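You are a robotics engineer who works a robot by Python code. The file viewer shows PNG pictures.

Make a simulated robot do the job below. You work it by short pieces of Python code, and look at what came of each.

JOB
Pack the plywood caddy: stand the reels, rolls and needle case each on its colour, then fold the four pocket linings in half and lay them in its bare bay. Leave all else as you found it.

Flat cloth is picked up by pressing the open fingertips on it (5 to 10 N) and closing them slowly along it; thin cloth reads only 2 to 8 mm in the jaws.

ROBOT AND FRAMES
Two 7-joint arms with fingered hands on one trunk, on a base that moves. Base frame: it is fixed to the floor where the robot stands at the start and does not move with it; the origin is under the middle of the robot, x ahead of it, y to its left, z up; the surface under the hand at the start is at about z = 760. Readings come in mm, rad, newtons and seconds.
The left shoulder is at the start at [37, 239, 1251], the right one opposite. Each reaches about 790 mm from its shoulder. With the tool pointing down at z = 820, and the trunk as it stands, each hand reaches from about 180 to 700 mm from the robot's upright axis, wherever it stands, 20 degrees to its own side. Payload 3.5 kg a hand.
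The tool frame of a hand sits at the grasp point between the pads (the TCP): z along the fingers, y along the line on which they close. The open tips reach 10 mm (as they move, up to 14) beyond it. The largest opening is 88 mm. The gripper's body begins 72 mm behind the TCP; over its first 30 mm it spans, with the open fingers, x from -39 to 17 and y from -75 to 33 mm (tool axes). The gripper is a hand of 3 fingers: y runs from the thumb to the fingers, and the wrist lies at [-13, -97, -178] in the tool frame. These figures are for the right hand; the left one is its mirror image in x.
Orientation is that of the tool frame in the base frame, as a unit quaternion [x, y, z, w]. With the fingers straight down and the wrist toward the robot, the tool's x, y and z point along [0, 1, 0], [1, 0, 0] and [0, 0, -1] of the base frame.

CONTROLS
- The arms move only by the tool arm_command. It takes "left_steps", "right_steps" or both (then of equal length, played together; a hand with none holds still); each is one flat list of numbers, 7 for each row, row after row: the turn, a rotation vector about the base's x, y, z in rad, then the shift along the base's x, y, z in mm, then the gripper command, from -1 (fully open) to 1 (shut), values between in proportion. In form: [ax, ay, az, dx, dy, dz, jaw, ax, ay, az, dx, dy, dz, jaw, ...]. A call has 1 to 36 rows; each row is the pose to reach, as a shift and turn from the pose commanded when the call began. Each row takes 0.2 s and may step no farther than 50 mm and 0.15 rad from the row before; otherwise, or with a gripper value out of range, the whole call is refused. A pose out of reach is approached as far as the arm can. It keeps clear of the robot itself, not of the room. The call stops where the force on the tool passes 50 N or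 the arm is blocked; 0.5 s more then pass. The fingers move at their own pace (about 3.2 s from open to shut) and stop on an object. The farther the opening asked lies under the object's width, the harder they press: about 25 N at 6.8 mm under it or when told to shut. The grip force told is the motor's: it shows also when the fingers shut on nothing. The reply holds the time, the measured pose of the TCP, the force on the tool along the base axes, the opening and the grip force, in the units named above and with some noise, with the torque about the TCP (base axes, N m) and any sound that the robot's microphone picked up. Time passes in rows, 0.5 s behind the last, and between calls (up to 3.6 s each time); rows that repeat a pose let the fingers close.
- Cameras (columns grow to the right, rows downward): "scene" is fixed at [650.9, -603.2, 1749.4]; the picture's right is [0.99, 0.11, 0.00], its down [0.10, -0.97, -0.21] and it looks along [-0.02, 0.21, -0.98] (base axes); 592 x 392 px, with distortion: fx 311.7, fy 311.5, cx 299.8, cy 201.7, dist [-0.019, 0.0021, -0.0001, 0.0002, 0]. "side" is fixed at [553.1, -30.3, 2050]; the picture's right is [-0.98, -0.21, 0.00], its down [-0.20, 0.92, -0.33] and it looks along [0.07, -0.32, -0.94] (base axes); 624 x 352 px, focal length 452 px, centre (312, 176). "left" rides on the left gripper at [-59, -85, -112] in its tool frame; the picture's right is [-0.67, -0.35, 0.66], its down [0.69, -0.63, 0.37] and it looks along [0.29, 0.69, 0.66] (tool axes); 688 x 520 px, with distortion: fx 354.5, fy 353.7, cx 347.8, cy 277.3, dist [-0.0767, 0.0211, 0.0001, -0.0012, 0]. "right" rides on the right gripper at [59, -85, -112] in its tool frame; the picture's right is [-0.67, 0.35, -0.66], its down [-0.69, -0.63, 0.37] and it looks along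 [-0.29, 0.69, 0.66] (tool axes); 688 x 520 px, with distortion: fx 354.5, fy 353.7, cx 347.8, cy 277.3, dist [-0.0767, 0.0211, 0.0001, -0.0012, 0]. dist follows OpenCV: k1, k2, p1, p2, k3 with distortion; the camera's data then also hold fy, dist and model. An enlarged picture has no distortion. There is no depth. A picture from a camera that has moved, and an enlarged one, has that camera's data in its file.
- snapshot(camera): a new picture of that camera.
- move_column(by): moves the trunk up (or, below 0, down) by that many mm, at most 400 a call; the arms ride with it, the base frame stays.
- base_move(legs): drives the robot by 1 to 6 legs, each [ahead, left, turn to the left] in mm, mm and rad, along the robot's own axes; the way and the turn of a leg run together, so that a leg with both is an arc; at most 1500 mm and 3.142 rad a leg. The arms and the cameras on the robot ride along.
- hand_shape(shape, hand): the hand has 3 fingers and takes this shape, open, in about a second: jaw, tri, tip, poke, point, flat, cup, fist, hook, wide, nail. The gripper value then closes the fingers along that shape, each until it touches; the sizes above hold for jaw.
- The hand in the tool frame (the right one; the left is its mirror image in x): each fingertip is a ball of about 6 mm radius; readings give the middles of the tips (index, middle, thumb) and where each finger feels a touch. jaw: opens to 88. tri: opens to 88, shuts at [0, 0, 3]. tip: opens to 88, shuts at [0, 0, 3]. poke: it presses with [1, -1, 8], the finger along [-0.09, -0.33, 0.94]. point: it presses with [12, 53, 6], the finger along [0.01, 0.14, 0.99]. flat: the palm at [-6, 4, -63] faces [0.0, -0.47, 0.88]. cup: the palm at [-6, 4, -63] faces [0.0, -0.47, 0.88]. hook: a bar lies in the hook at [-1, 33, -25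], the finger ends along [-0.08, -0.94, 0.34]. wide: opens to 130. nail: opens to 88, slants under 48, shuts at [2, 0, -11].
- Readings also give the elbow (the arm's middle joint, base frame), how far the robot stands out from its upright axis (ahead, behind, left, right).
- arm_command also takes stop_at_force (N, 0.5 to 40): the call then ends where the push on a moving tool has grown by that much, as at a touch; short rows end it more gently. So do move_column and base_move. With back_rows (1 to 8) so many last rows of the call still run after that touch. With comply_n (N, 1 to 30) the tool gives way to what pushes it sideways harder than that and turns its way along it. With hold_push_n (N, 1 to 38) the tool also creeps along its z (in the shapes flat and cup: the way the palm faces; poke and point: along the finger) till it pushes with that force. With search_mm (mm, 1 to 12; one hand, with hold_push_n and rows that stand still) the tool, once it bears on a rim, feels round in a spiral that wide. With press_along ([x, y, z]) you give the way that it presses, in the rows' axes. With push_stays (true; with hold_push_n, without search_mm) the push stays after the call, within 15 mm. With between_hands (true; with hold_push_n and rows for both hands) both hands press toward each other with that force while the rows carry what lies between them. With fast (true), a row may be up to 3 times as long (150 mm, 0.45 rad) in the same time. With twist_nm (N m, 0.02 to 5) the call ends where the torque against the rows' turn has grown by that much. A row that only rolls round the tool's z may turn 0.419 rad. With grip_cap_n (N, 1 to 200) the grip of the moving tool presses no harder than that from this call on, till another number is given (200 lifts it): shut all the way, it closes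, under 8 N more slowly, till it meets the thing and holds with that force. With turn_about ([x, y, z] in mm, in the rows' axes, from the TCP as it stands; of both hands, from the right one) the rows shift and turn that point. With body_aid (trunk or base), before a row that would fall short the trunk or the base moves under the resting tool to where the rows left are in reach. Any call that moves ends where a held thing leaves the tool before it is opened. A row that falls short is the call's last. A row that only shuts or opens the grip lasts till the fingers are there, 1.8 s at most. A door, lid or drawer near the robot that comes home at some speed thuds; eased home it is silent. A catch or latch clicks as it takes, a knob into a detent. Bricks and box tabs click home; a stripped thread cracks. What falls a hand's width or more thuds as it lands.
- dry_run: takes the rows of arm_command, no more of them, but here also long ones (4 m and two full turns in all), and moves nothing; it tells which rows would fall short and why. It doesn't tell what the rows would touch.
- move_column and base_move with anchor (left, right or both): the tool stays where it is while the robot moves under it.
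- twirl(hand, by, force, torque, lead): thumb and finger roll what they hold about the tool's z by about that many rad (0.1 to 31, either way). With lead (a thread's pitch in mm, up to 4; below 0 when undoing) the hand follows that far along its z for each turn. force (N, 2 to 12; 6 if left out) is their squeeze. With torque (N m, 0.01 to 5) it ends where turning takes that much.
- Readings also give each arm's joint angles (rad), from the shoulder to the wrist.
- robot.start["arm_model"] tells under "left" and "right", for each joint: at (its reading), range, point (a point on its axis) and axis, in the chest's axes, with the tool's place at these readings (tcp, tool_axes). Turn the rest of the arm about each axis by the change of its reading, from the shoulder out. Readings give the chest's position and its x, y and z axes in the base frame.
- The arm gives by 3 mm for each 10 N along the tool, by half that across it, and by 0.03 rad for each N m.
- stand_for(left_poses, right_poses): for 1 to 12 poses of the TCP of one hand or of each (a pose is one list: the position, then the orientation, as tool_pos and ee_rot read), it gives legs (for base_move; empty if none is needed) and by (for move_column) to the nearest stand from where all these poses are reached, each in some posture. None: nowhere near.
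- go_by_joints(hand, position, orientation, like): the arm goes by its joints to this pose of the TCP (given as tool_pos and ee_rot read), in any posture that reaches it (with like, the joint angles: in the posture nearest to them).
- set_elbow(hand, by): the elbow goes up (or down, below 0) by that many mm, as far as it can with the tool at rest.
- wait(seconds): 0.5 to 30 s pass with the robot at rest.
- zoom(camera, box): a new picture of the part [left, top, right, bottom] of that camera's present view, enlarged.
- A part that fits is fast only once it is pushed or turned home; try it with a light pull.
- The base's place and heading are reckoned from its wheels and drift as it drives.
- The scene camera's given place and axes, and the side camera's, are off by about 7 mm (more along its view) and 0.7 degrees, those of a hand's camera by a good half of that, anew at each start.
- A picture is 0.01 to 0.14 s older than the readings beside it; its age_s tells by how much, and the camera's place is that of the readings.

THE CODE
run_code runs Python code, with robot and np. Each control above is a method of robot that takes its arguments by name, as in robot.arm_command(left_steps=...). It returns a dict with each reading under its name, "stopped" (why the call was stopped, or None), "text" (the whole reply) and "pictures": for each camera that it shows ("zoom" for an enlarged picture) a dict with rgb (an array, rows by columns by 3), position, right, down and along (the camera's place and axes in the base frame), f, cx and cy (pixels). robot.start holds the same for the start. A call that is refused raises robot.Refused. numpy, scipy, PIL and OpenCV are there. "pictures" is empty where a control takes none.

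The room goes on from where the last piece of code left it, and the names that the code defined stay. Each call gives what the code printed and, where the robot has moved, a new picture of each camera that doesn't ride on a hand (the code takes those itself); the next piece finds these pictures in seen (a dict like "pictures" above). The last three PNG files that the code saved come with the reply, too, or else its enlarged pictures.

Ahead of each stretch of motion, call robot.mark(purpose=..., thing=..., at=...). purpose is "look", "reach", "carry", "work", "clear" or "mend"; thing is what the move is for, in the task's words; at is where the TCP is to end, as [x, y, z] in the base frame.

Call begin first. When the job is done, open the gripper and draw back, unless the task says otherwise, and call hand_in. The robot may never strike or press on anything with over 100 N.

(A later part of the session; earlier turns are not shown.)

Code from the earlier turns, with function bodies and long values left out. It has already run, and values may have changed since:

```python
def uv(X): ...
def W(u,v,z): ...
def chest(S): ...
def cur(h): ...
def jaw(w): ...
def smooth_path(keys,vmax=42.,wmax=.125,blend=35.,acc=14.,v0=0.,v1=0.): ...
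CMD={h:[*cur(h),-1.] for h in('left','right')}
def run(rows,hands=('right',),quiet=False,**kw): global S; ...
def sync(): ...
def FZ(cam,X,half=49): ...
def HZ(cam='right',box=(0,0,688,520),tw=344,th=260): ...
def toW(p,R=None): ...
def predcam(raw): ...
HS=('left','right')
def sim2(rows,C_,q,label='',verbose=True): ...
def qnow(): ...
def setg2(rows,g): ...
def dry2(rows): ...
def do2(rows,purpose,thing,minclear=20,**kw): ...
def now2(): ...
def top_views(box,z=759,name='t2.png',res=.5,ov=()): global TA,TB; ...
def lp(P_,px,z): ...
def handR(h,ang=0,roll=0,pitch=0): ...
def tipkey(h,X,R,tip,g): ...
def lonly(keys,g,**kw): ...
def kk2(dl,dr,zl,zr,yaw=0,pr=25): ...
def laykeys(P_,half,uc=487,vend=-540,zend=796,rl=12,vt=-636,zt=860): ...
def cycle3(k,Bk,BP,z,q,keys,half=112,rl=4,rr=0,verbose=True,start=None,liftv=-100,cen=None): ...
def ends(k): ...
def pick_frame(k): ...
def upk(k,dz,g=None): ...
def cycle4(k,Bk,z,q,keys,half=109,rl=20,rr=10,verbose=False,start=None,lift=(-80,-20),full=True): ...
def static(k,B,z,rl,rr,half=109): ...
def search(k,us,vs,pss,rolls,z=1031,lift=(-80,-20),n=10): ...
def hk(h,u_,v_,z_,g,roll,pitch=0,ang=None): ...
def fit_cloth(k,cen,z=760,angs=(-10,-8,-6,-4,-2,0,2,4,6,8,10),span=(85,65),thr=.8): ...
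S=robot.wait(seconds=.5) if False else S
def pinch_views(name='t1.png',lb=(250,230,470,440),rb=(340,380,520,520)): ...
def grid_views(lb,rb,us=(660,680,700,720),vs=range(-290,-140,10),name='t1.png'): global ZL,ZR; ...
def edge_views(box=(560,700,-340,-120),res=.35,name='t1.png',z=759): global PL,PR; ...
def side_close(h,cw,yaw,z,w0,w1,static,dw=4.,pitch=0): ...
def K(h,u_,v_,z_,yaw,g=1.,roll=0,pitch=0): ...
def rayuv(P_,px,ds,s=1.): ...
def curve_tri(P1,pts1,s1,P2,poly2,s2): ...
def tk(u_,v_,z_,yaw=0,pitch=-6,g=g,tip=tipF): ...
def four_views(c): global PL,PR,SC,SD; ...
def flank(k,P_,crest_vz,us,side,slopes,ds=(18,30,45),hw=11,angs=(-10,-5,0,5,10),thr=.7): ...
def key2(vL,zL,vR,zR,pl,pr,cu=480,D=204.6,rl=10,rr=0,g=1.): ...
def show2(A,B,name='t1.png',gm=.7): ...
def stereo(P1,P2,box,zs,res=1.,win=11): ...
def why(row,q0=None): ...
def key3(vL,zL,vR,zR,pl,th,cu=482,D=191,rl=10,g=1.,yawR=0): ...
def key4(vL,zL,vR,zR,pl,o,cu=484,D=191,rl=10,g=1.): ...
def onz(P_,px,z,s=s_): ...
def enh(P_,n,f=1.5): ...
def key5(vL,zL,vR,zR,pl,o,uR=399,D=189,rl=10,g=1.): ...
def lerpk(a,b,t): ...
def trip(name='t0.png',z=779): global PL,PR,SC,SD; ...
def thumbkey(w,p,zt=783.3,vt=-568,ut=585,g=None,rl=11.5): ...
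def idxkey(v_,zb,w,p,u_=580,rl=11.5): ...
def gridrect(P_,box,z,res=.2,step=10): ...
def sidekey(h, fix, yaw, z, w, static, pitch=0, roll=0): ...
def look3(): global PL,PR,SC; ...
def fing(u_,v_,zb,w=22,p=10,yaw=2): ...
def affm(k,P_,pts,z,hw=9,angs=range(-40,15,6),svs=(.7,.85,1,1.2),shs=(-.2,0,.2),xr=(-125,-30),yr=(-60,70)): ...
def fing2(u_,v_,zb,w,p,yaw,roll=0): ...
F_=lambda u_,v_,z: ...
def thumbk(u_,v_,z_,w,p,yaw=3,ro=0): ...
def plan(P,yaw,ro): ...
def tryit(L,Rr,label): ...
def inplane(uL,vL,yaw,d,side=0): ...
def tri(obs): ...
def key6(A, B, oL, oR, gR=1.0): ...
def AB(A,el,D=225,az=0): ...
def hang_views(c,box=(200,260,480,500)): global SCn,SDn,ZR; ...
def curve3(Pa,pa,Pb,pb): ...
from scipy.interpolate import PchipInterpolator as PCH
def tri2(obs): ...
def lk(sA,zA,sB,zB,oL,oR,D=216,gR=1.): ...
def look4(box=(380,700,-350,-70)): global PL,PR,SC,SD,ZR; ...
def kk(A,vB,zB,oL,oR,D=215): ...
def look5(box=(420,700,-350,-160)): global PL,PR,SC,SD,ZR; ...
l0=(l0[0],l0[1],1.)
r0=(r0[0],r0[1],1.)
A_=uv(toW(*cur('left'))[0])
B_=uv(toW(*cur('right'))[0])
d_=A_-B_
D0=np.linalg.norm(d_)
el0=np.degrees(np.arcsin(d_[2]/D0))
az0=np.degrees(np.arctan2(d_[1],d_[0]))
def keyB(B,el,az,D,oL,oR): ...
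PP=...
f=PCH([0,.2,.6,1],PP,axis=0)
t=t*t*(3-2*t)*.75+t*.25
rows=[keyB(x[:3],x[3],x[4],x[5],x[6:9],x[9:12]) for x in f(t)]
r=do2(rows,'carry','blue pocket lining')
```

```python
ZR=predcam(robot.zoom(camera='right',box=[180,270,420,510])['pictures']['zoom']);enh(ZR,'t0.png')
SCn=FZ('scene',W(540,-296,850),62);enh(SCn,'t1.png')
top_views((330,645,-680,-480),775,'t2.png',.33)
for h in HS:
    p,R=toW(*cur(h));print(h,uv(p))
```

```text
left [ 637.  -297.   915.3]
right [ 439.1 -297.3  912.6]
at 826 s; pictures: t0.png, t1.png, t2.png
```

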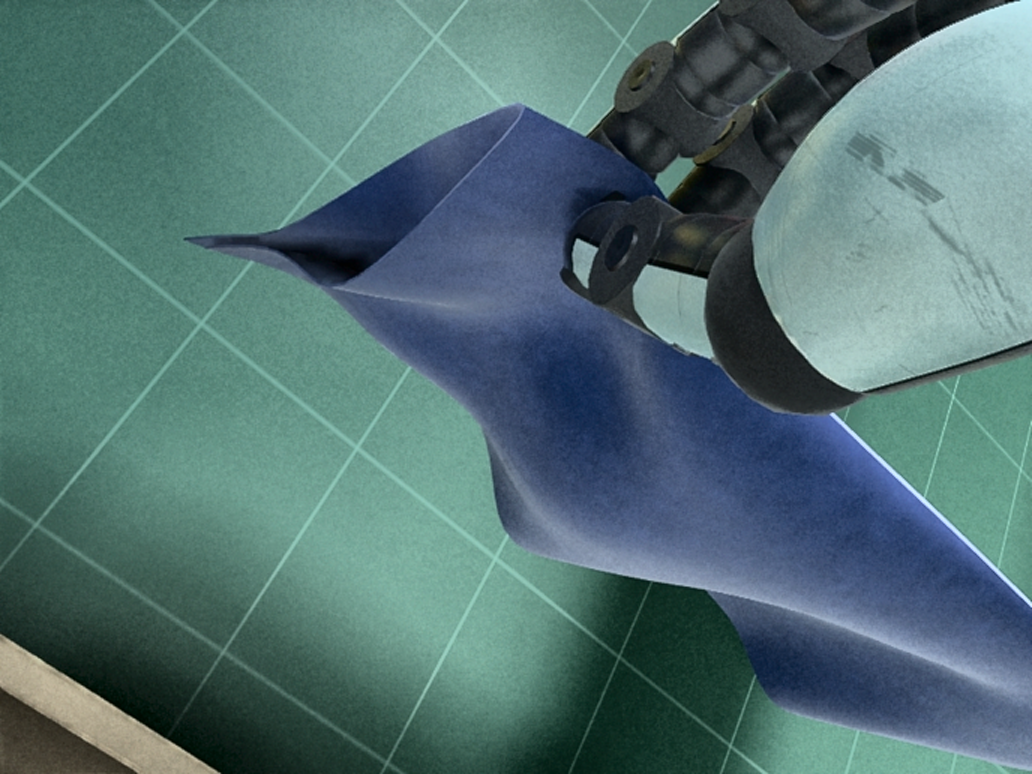

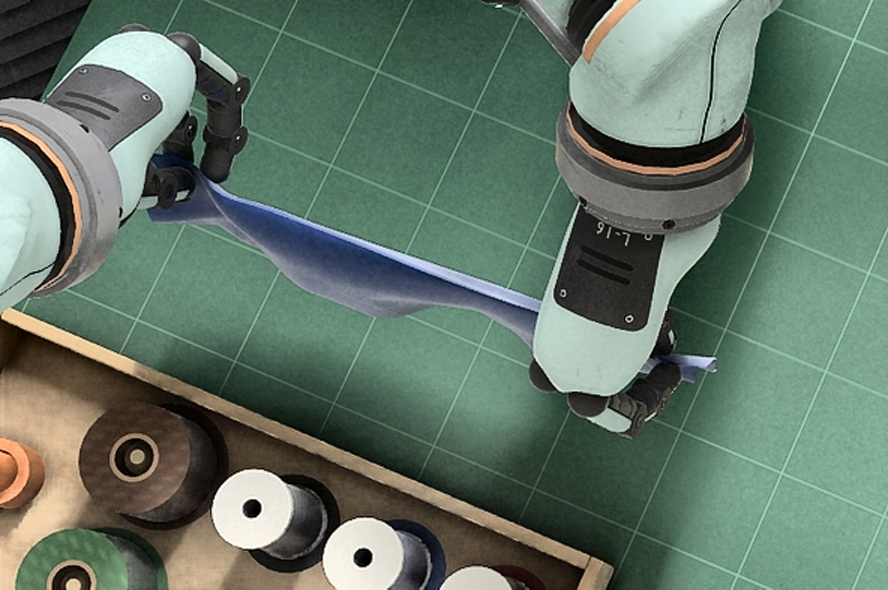

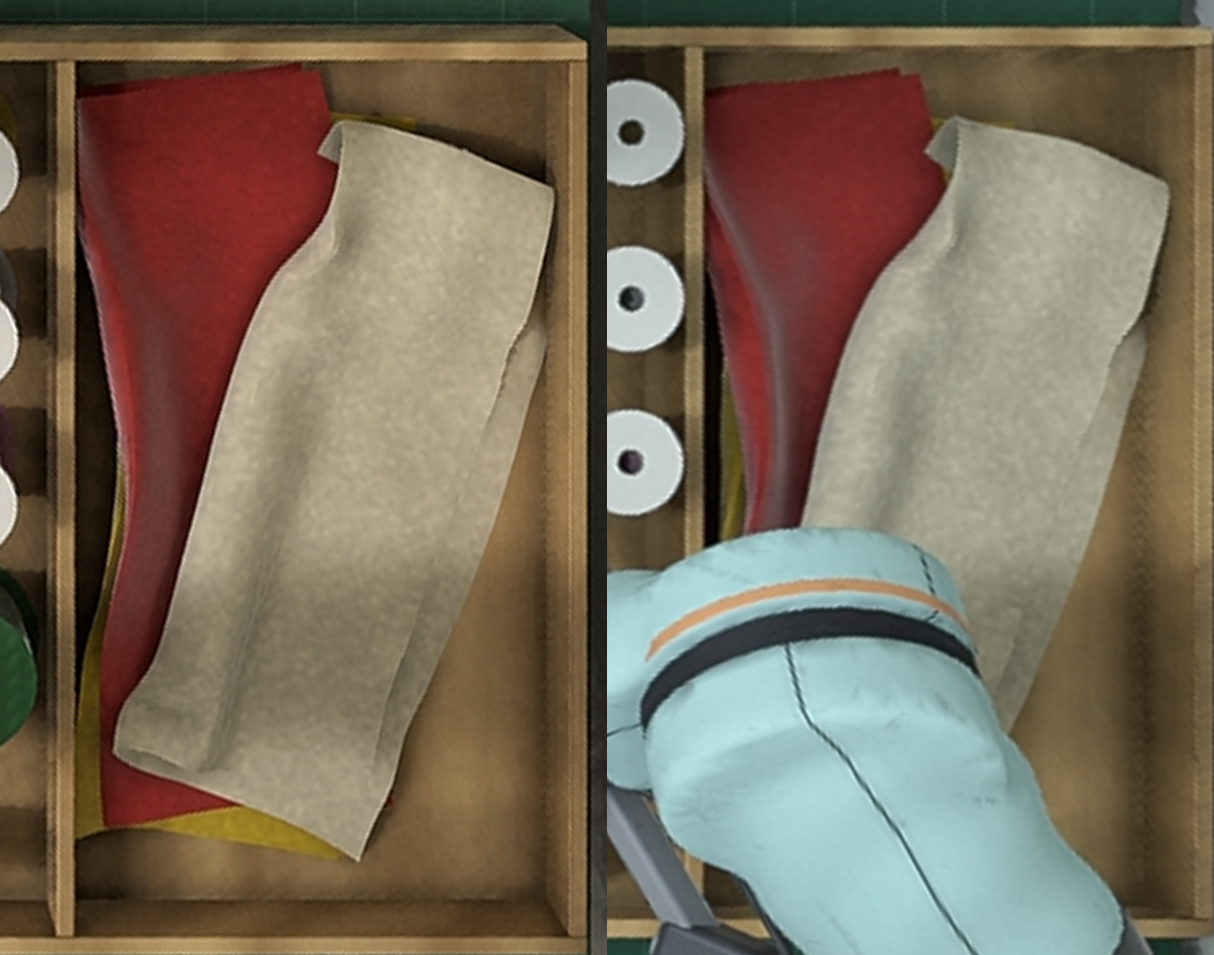

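```python
Z1=predcam(robot.zoom(camera='right',box=[200,300,310,410])['pictures']['zoom']);enh(Z1,'t0.png')
Z2=predcam(robot.zoom(camera='left',box=[400,300,560,440])['pictures']['zoom']);enh(Z2,'t1.png')
SDn=FZ('side',W(520,-296,860),60);enh(SDn,'t2.png')
```

```text
at 826 s; pictures: t0.png, t1.png, t2.png
```

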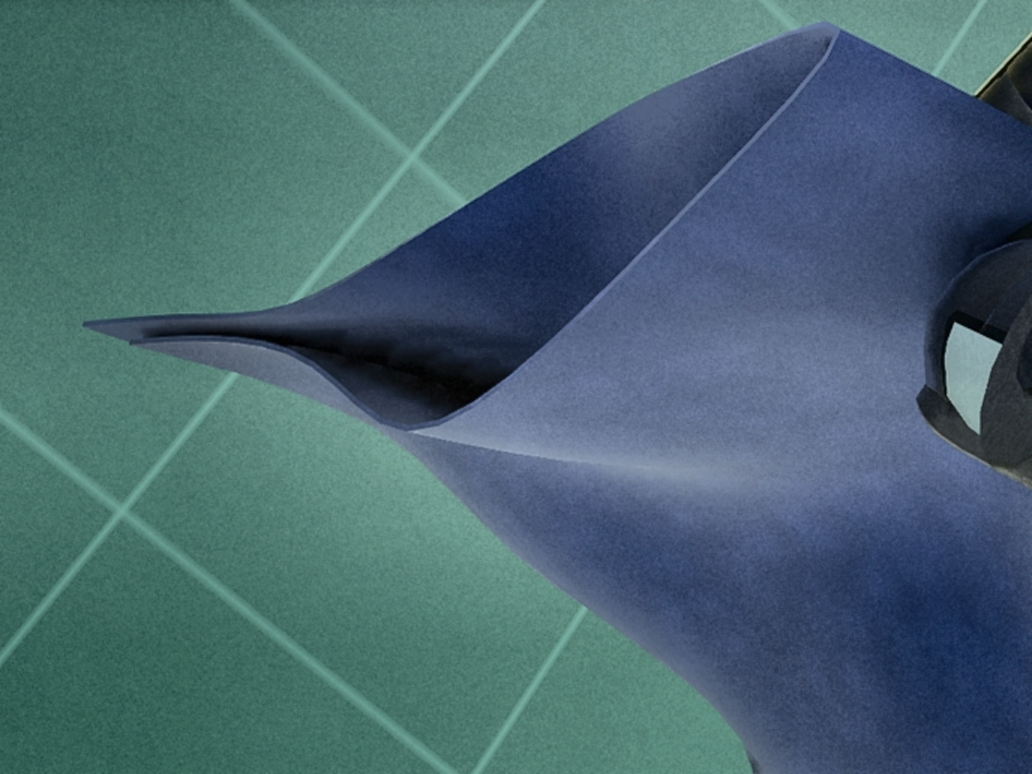

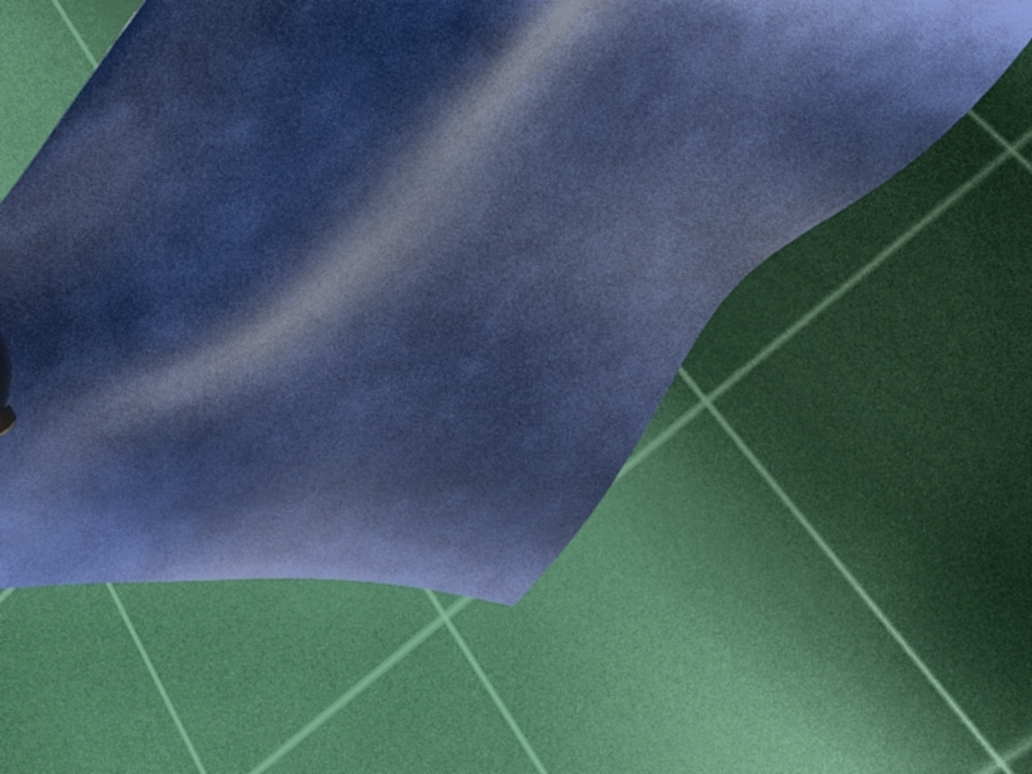

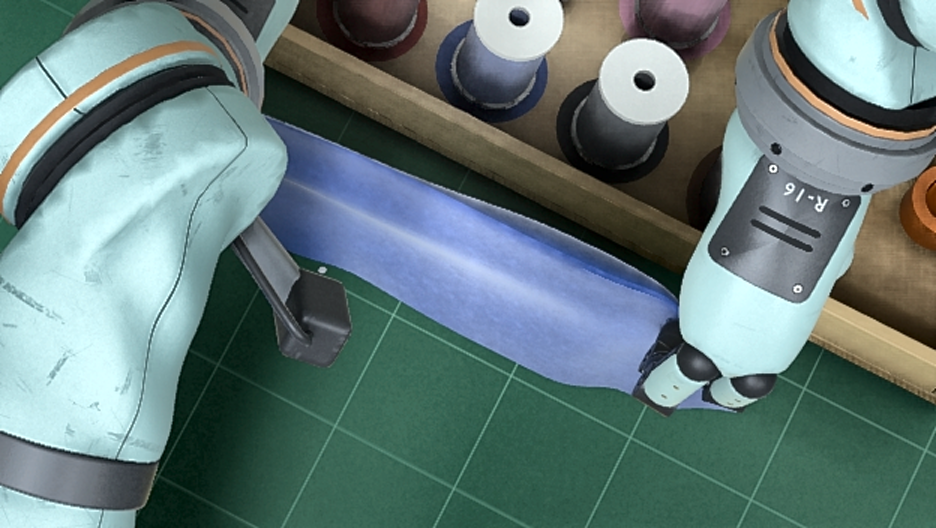

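```python
print('near corner',tri([(Z1,(83,323)),(SCn,(150,212))]),'far corner',tri([(Z2,(513,605)),(SCn,(718,365))]))
sync();l0,r0=now2();l0=(l0[0],l0[1],1.);r0=(r0[0],r0[1],1.)
Db=197.3
ks=[key4(-345,946,-345,946,3,(-2,3,8),cu=520,D=Db,rl=8),key4(-430,950,-425,950,6,(-6,3,15),cu=495,D=Db,rl=8),key4(-520,946,-520,946,11,(-10,4,27),cu=487,D=Db,rl=9),key4(-595,932,-597,930,21,(-15,5,36),cu=486,D=Db),key4(-626,905,-630,897,26,(-18,6,41),cu=486,D=Db),key4(-630,886,-636,866,28,(-16,4,47),cu=486,D=Db)]
rows=setg2(smooth_path([[l0,r0]]+ks,vmax=26,acc=3.5,blend=30),1.)
print(len(rows),[round(float(np.linalg.norm(a[0]-b[0])),1) for a,b in rows])
q,w=sim2(rows,chest(S),qnow(),'carry');print(dry2(rows))
lay=[key4(-622,866,-630,842,26,(-16,4,46),cu=486,D=Db),key4(-592,837,-598,820,17,(-16,4,36),cu=486,D=Db),key4(-568,817,-570,809,10,(-17,5,27),cu=486,D=Db),key4(-548,803,-548,802,3,(-18,6,19),cu=486,D=Db)]
q,w=sim2(smooth_path([ks[-1]]+lay,vmax=11),chest(S),q,'lay')
```

```text
near corner (array([ 405., -312.,  841.]), [2.3, 2.3]) far corner (array([ 649., -275.,  820.]), [0.8, 0.8])
22 [197.8, 197.8, 197.7, 197.5, 197.4, 197.3, 197.3, 197.3, 197.3, 197.3, 197.3, 197.3, 197.3, 197.3, 197.3, 197.3, 197.3, 197.3, 197.2, 197.2, 197.3, 197.3]
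carry    n22 cl 36 self 66 mg 0.27 er 0.0 sg 0.67 v 0.11 L [1.44, 0.4, -0.52, 1.0, 1.1, -0.84, 0.0] [ 480. -204.  933.] R [1.9, 0.68, -1.44, 1.21, 2.14, -1.84, -0.58] [ 109. -594. 1076.]
True
lay      n12 cl 19 self 65 mg 0.66 er 0.0 sg 1.12 v 0.05 L [1.38, 0.48, -0.61, 1.09, 1.27, -1.3, 0.13] [ 495. -180.  923.] R [1.67, 0.75, -1.26, 1.39, 2.2, -1.53, -0.66] [  76. -616. 1018.]
at 826 s; pictures: scene, side
```

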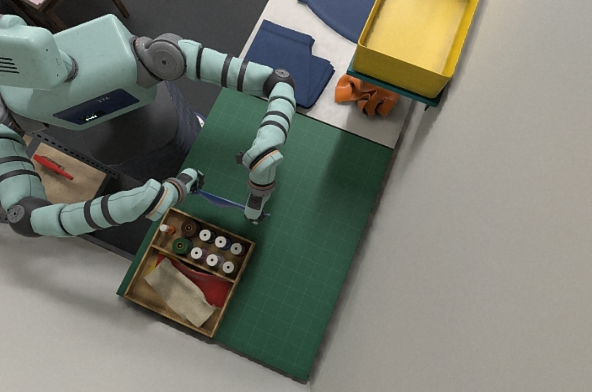

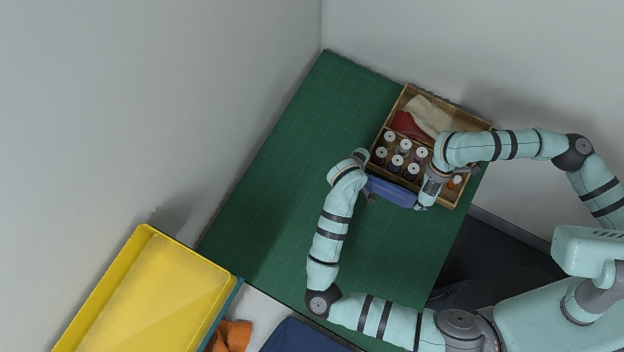

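```python
ks[-1]=key4(-630,891,-636,869,28,(-16,4,47),cu=486,D=Db)
rows=setg2(smooth_path([[l0,r0]]+ks,vmax=26,acc=3.5,blend=30),1.)
r=do2(rows,'carry','blue pocket lining')
if r: four_views((487,-625,820))
```

```text
carry    n22 cl 36 self 65 mg 0.27 er 0.0 sg 0.67 v 0.11 L [1.45, 0.4, -0.52, 1.0, 1.1, -0.85, 0.01] [ 481. -205.  936.] R [1.91, 0.68, -1.44, 1.21, 2.14, -1.85, -0.57] [ 109. -594. 1078.]
t=831.4 stopped=None
 left tcp(uvz) [ 571.8 -642.4  891.7] cmd [ 572.  -643.1  892.1] F(uvz) [-0.3  1.  -0.2] gap 0.0 grip 14.1 elbow [ 479.2 -200.4  935. ] q [1.433, 0.415, -0.515, 1.037, 1.112, -0.862, 0.016] tips [[-6.2, -0.4, 3.7], [9.4, 1.1, 5.5], [0.5, -10.0, 4.1]]
 right tcp(uvz) [ 376.4 -643.2  870.2] cmd [ 376.  -643.5  870.1] F(uvz) [ 0.4 -0.6  1.4] gap 3.8 grip 14.1 elbow [ 104.7 -592.8 1081. ] q [1.929, 0.677, -1.45, 1.211, 2.157, -1.847, -0.564] tips [[3.3, 5.5, 3.8], [-10.4, 5.9, 2.6], [-0.7, -5.3, 0.9]]
  >> left joints allow a turn about the tool's z of: [0.524, -1.222]
  >> right joints allow a turn about the tool's z of: [2.618, -0.873]
at 835 s; pictures: scene, side, t0.png, t1.png, t2.png
```

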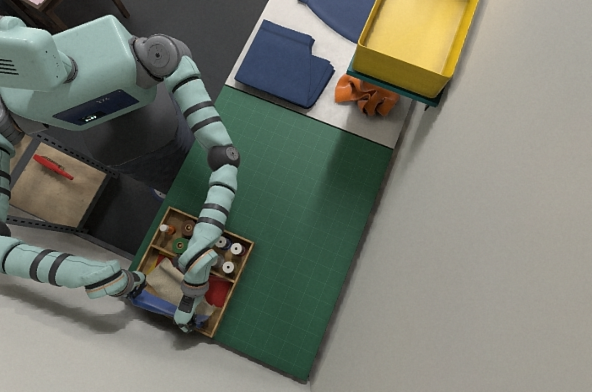

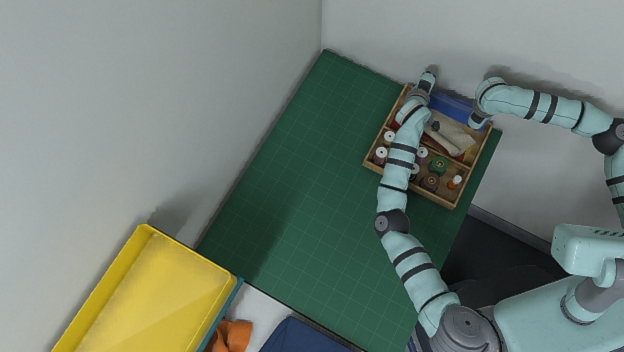

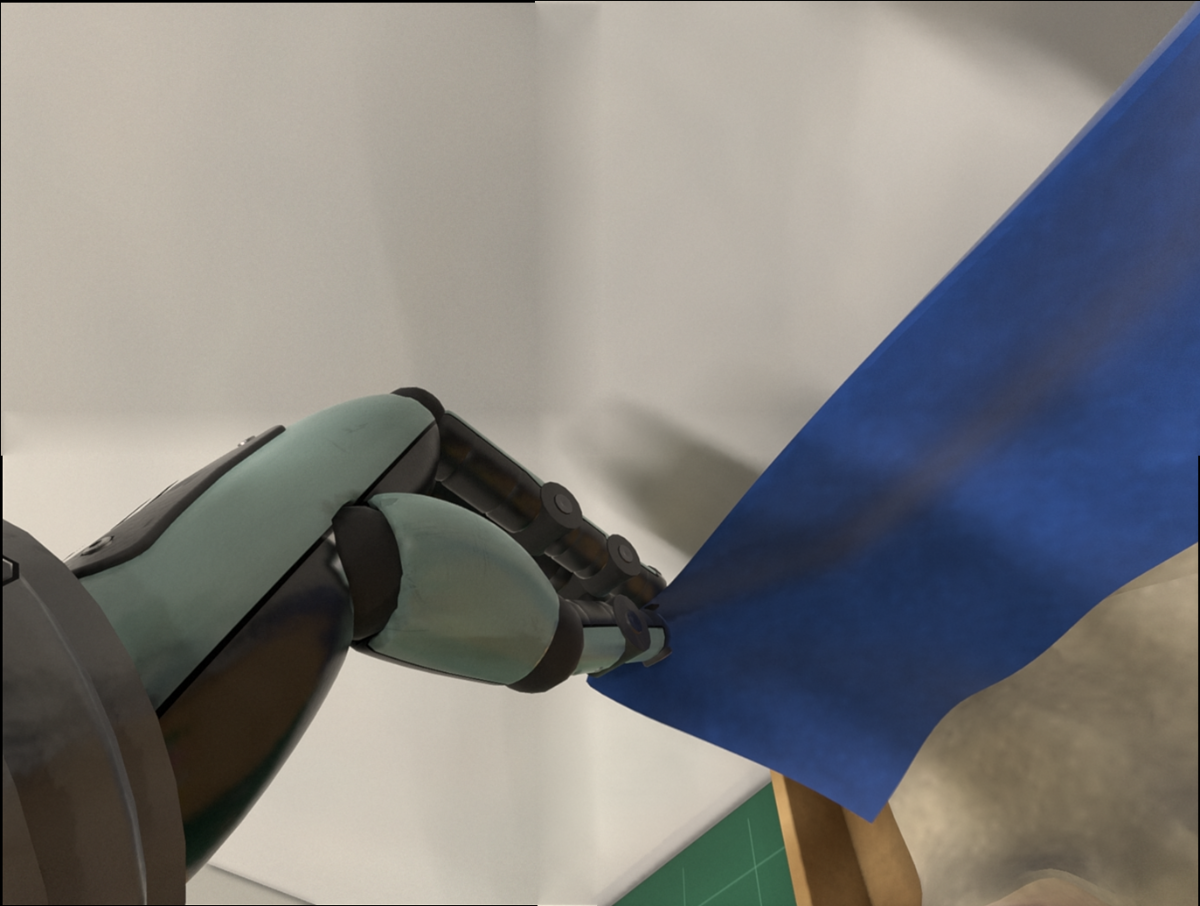

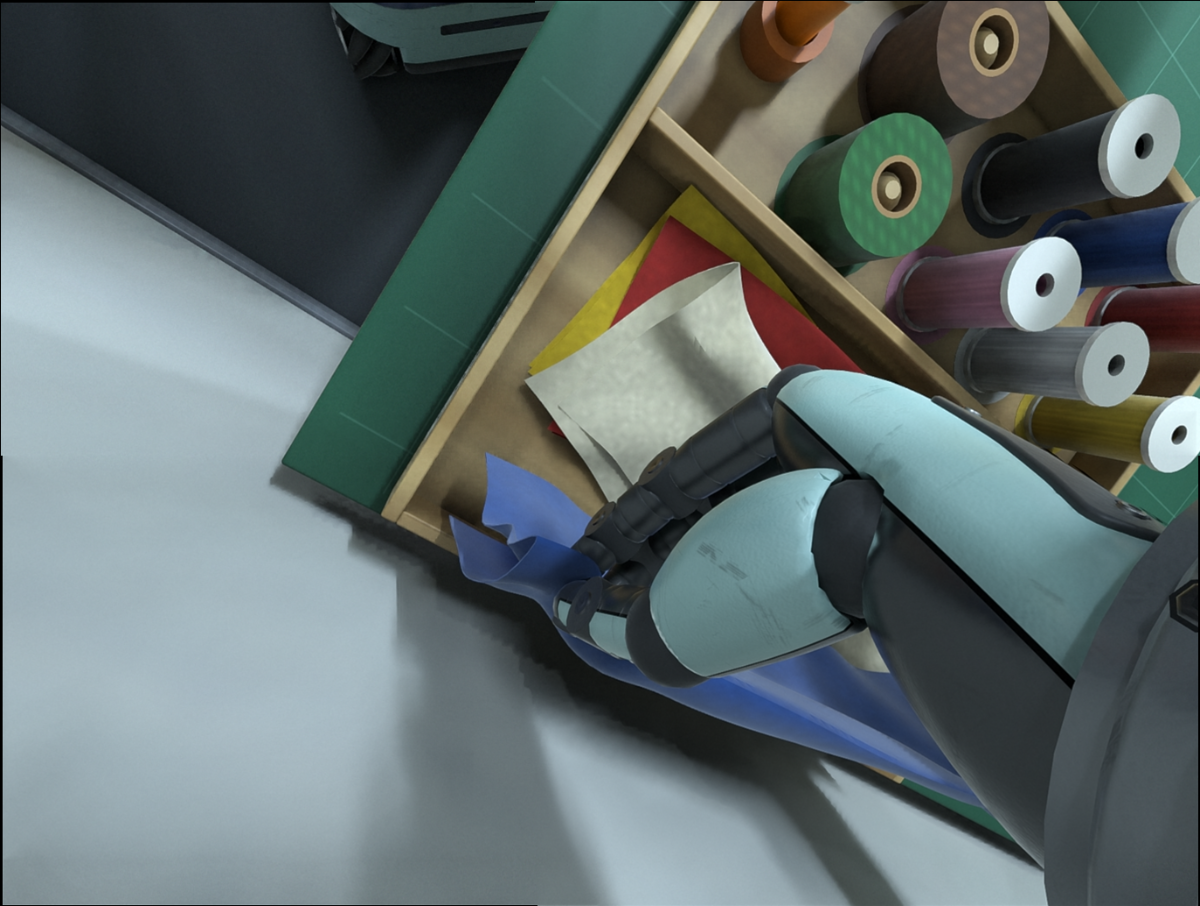

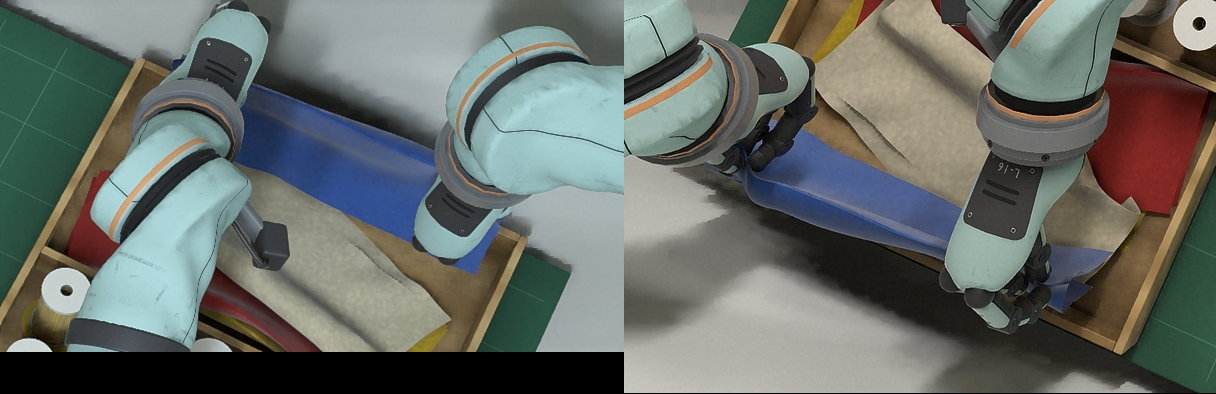

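```python
SDn=FZ('side',W(487,-630,800),62);SCn=FZ('scene',W(487,-630,800),66);enh(SDn,'t0.png');enh(SCn,'t1.png')
Z1=predcam(robot.zoom(camera='right',box=[235,240,375,380])['pictures']['zoom']);enh(Z1,'t2.png')
PL=predcam(HZ('left'));kL=PL['rgb'].shape[1]/1200
print(uv(np.array(Z1['position'])),uv(np.array(PL['position'])))
for h in HS:
    p,R=toW(*cur(h));print(h,uv(p))
for px in ((872,821),(960,702),(1030,662),(1115,592),(1199,543)):
    print(px,[onz(PL,px,z,kL).tolist() for z in (795,805,815)])
```

```text
[ 330.  -597.1 1003.8] [ 502.  -509.5  938.7]
left [ 583.7 -629.3  890.6]
right [ 388.5 -635.6  869.1]
(872, 821) [[598.0, -613.0, 795.0], [591.0, -606.0, 805.0], [585.0, -598.0, 815.0]]
(960, 702) [[559.0, -627.0, 795.0], [555.0, -619.0, 805.0], [551.0, -610.0, 815.0]]
(1030, 662) [[538.0, -625.0, 795.0], [535.0, -617.0, 805.0], [533.0, -609.0, 815.0]]
(1115, 592) [[512.0, -627.0, 795.0], [512.0, -619.0, 805.0], [511.0, -611.0, 815.0]]
(1199, 543) [[493.0, -625.0, 795.0], [494.0, -617.0, 805.0], [495.0, -609.0, 815.0]]
at 835 s; pictures: t0.png, t1.png, t2.png
```

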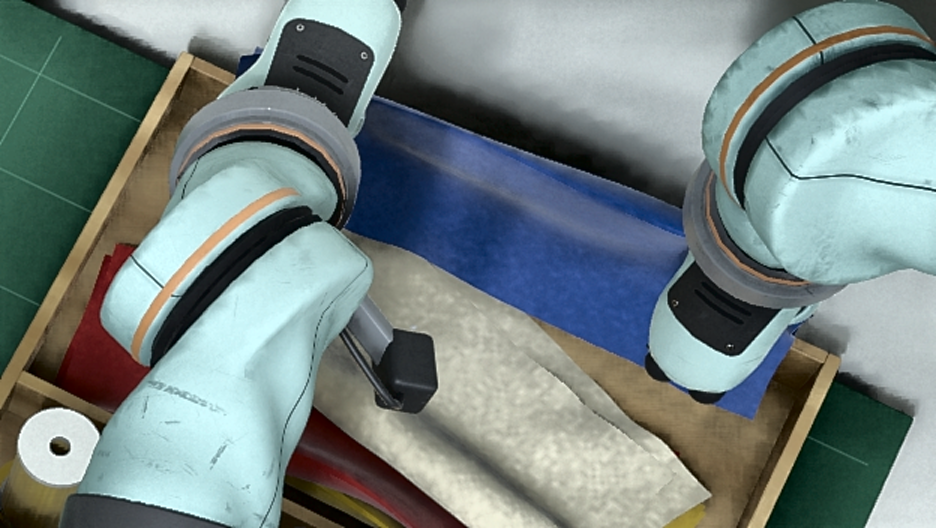

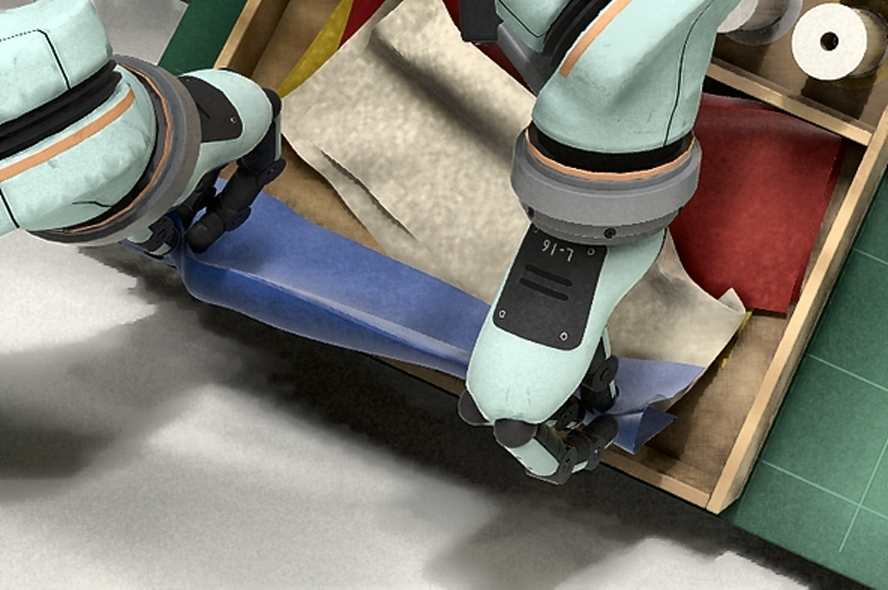

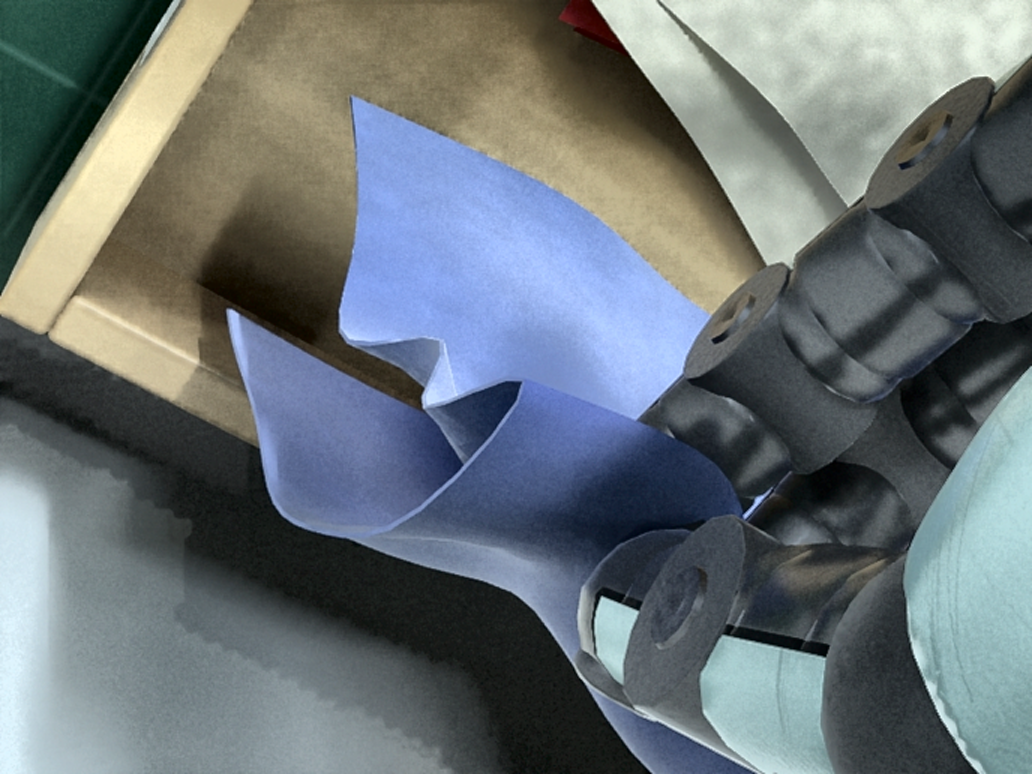

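```python
print('near bottom',tri([(Z1,(351,97)),(SDn,(753,418))]))
print('near top',tri([(Z1,(230,310)),(SDn,(795,335))]),[onz(Z1,(230,310),z,1/1.5).tolist() for z in (785,795,805)])
print('far bottom',tri([(PL,(872*kL*1.5,821*kL*1.5)),(SCn,(703,367))]))
print('far top',[onz(SCn,(678,415),z,1/1.5).tolist() for z in (795,805,815)],[onz(SCn,(633,453),z,1/1.5).tolist() for z in (850,880,900)])
print('bottom edge side',[[onz(SDn,p_,z,1/1.5).tolist() for z in (785,800)] for p_ in ((345,230),(410,248),(450,272),(530,315),(645,367))])
print('bottom edge scene',[[onz(SCn,p_,z,1/1.5).tolist() for z in (785,800)] for p_ in ((265,192),(320,228),(400,262),(490,303),(620,358))])
```

```text
near bottom (array([ 358., -630.,  785.]), [0.7, 0.7])
near top (array([ 359., -653.,  813.]), [4.2, 4.2]) [[359.0, -658.0, 785.0], [358.0, -655.0, 795.0], [356.0, -652.0, 805.0]]
far bottom (array([ 601., -617.,  790.]), [0.2, 0.2])
far top [[601.0, -638.0, 795.0], [603.0, -635.0, 805.0], [605.0, -633.0, 815.0]] [[601.0, -644.0, 850.0], [608.0, -635.0, 880.0], [612.0, -630.0, 900.0]]
bottom edge side [[[539.0, -629.0, 785.0], [539.0, -620.0, 800.0]], [[512.0, -634.0, 785.0], [513.0, -625.0, 800.0]], [[493.0, -632.0, 785.0], [494.0, -623.0, 800.0]], [[457.0, -630.0, 785.0], [458.0, -621.0, 800.0]], [[406.0, -631.0, 785.0], [408.0, -622.0, 800.0]]]
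bottom edge scene [[[384.0, -627.0, 785.0], [390.0, -623.0, 800.0]], [[414.0, -631.0, 785.0], [420.0, -627.0, 800.0]], [[455.0, -630.0, 785.0], [460.0, -627.0, 800.0]], [[500.0, -630.0, 785.0], [505.0, -627.0, 800.0]], [[564.0, -629.0, 785.0], [568.0, -625.0, 800.0]]]
at 835 s; pictures: none, as the robot has not moved
```

```python
sync();l0,r0=now2();l0=(l0[0],l0[1],1.);r0=(r0[0],r0[1],1.)
CU=489
LK=[key4(-636,888,-636,857,28,(-16,4,47),cu=488,D=Db),key4(-631,882,-631,848,26,(-16,4,44),cu=CU,D=Db),key4(-612,876,-612,843,21,(-16,4,39),cu=CU,D=Db),key4(-592,864,-594,833,16,(-16,4,33),cu=CU,D=Db),key4(-570,846,-575,819,10,(-17,5,27),cu=CU,D=Db),key4(-550,822,-558,807,5,(-18,6,22),cu=CU,D=Db),key4(-534,802,-546,799,2,(-18,6,18),cu=CU,D=Db)]
q,w=sim2(smooth_path([[l0,r0]]+LK,vmax=11,blend=6),chest(S),qnow(),'all')
rows=setg2(smooth_path([[l0,r0]]+LK[:4],vmax=9,acc=5,blend=6),1.)
r=do2(rows,'carry','blue pocket lining',minclear=12)
def lay_views():
    global SDn,SCn,Z1,PL
    SDn=FZ('side',W(487,-590,790),62);SCn=FZ('scene',W(487,-590,790),66)
    o=np.zeros((394,1216,3),np.uint8);o[:SDn['rgb'].shape[0],:624]=SDn['rgb'];o[:SCn['rgb'].shape[0],624:]=SCn['rgb'];enh({'rgb':o},'t0.png')
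    Z1=predcam(robot.zoom(camera='right',box=[180,200,440,460])['pictures']['zoom']);enh(Z1,'t1.png')
    PL=predcam(robot.zoom(camera='left',box=[288,120,688,520])['pictures']['zoom']);enh(PL,'t2.png')
    for h in HS:
        p,R=toW(*cur(h));print(h,uv(p))
if r: lay_views()
```

```text
all      n15 cl 18 self 63 mg 0.65 er 0.0 sg 1.13 v 0.08 L [1.36, 0.53, -0.63, 1.17, 1.25, -1.34, 0.25] [ 502. -169.  920.] R [1.67, 0.74, -1.26, 1.38, 2.21, -1.52, -0.67] [  78. -617. 1016.]
carry    n 9 cl 30 self 62 mg 0.65 er 0.0 sg 1.17 v 0.06 L [1.44, 0.46, -0.56, 1.07, 1.22, -1.11, 0.08] [ 493. -193.  938.] R [1.82, 0.7, -1.36, 1.26, 2.21, -1.71, -0.62] [  99. -605. 1052.]
t=837.4 stopped=None
 left tcp(uvz) [ 575.4 -605.9  865.1] cmd [ 575.5 -605.2  865.1] F(uvz) [-0.2  0.3  0.6] gap 0.0 grip 13.6 elbow [ 489.7 -190.   939. ] q [1.433, 0.471, -0.555, 1.082, 1.218, -1.112, 0.089] tips [[-6.2, -0.4, 3.7], [9.4, 1.1, 5.5], [0.5, -10.0, 4.1]]
 right tcp(uvz) [ 380.9 -601.8  834.1] cmd [ 380.7 -601.6  834.1] F(uvz) [ 1.4 -0.7  0. ] gap 3.8 grip 14.3 elbow [  95.9 -601.7 1054. ] q [1.82, 0.693, -1.356, 1.258, 2.21, -1.726, -0.607] tips [[3.3, 5.5, 3.8], [-10.4, 5.9, 2.6], [-0.7, -5.3, 0.9]]
  >> left joints allow a turn about the tool's z of: [0.698, -1.396]
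  >> right joints allow a turn about the tool's z of: [2.618, -1.222]
left [ 586.3 -592.7  864. ]
right [ 391.8 -594.1  833. ]
at 839 s; pictures: scene, side, t0.png, t1.png, t2.png
```

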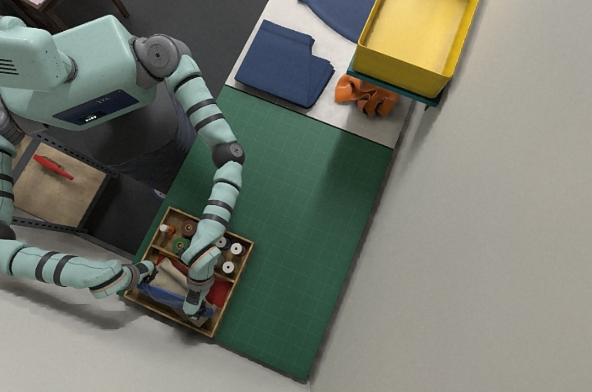

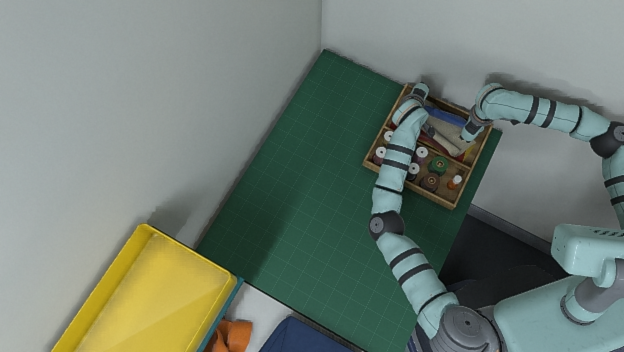

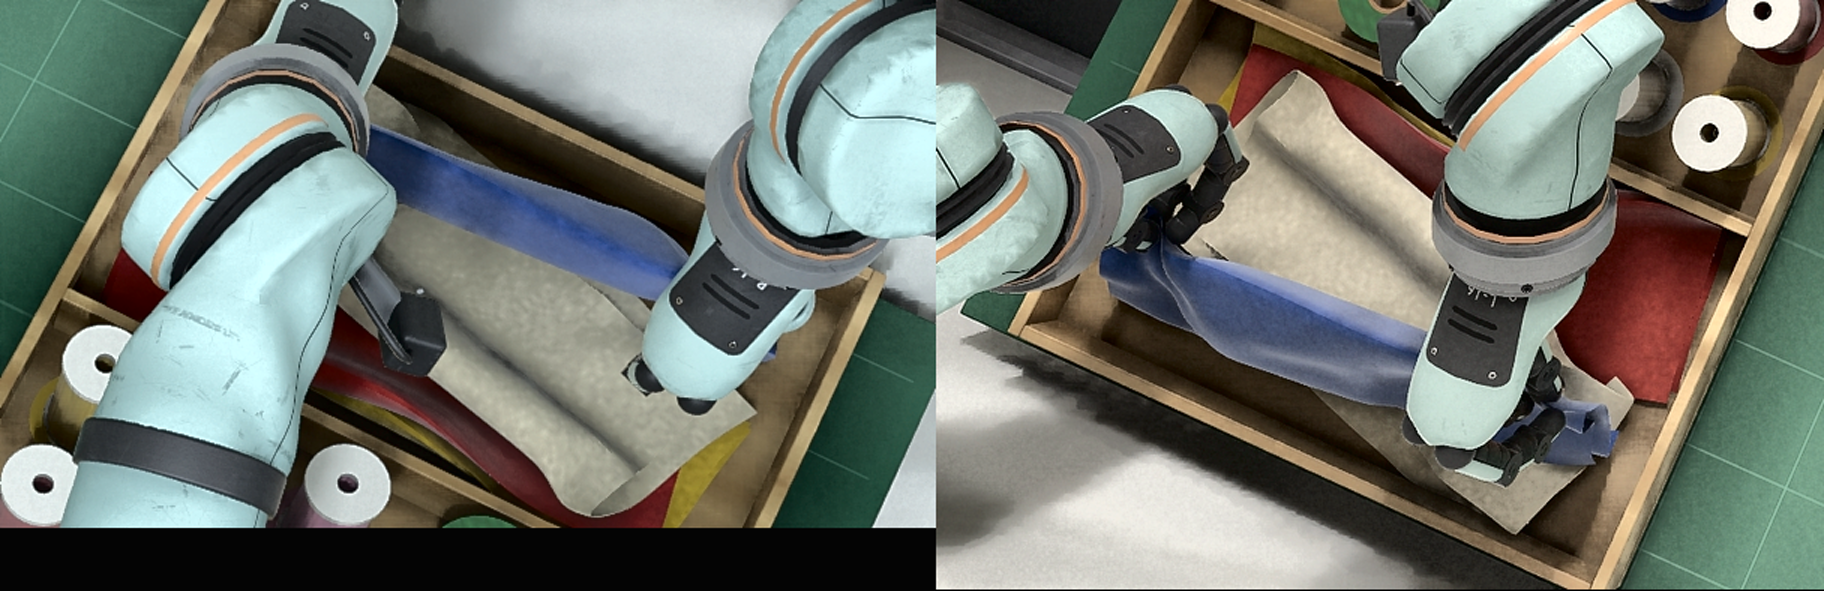

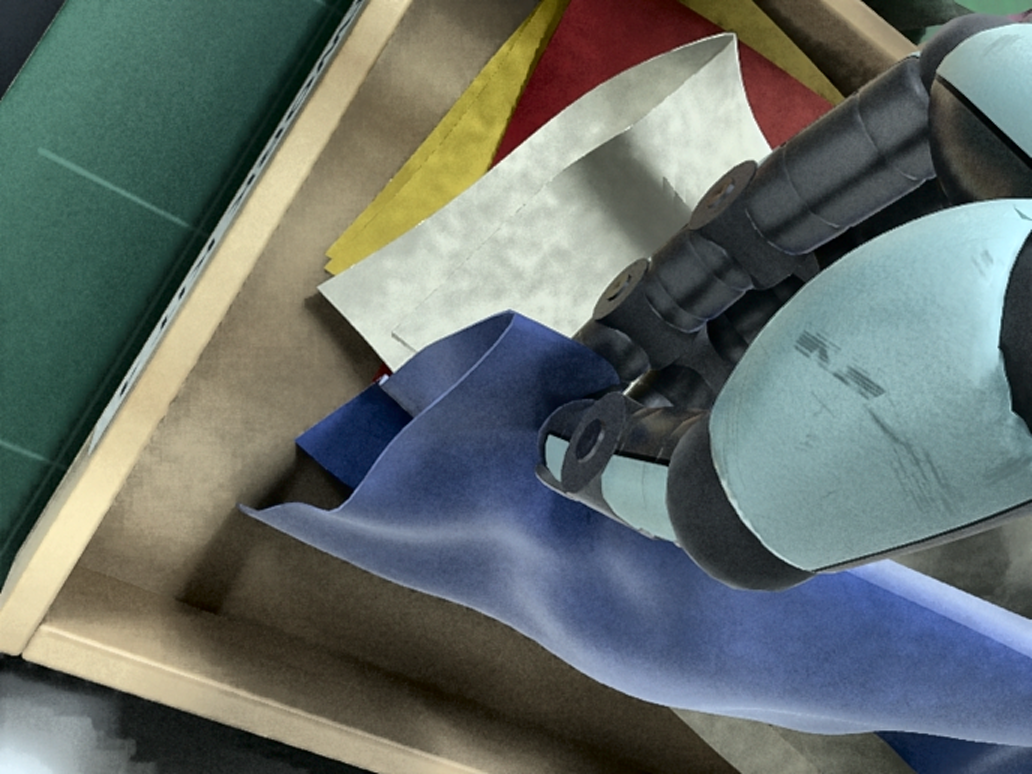

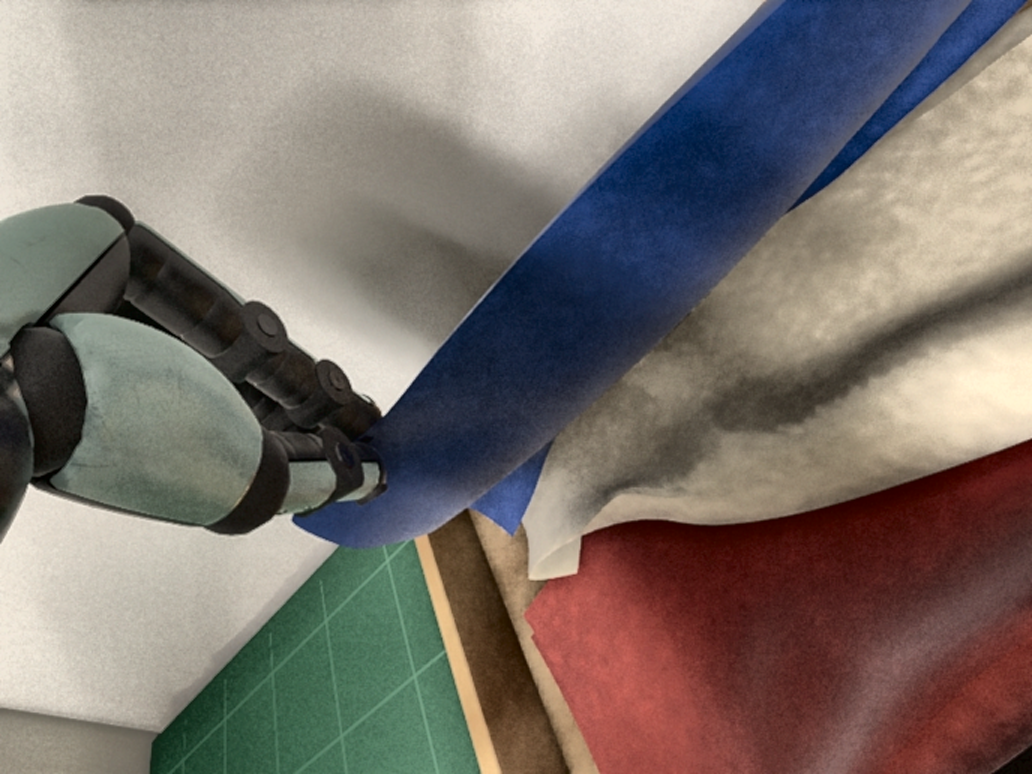

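```python
SCn=FZ('scene',W(600,-612,810),25);enh(SCn,'t0.png')
Z2=predcam(robot.zoom(camera='left',box=[390,340,560,480])['pictures']['zoom']);enh(Z2,'t1.png')
Z3=predcam(robot.zoom(camera='right',box=[380,360,620,520])['pictures']['zoom']);enh(Z3,'t2.png')
print(uv(np.array(Z2['position'])),uv(np.array(Z3['position'])))
```

```text
[ 506.2 -484.1  936.6] [ 324.6 -587.4  969. ]
at 839 s; pictures: t0.png, t1.png, t2.png
```

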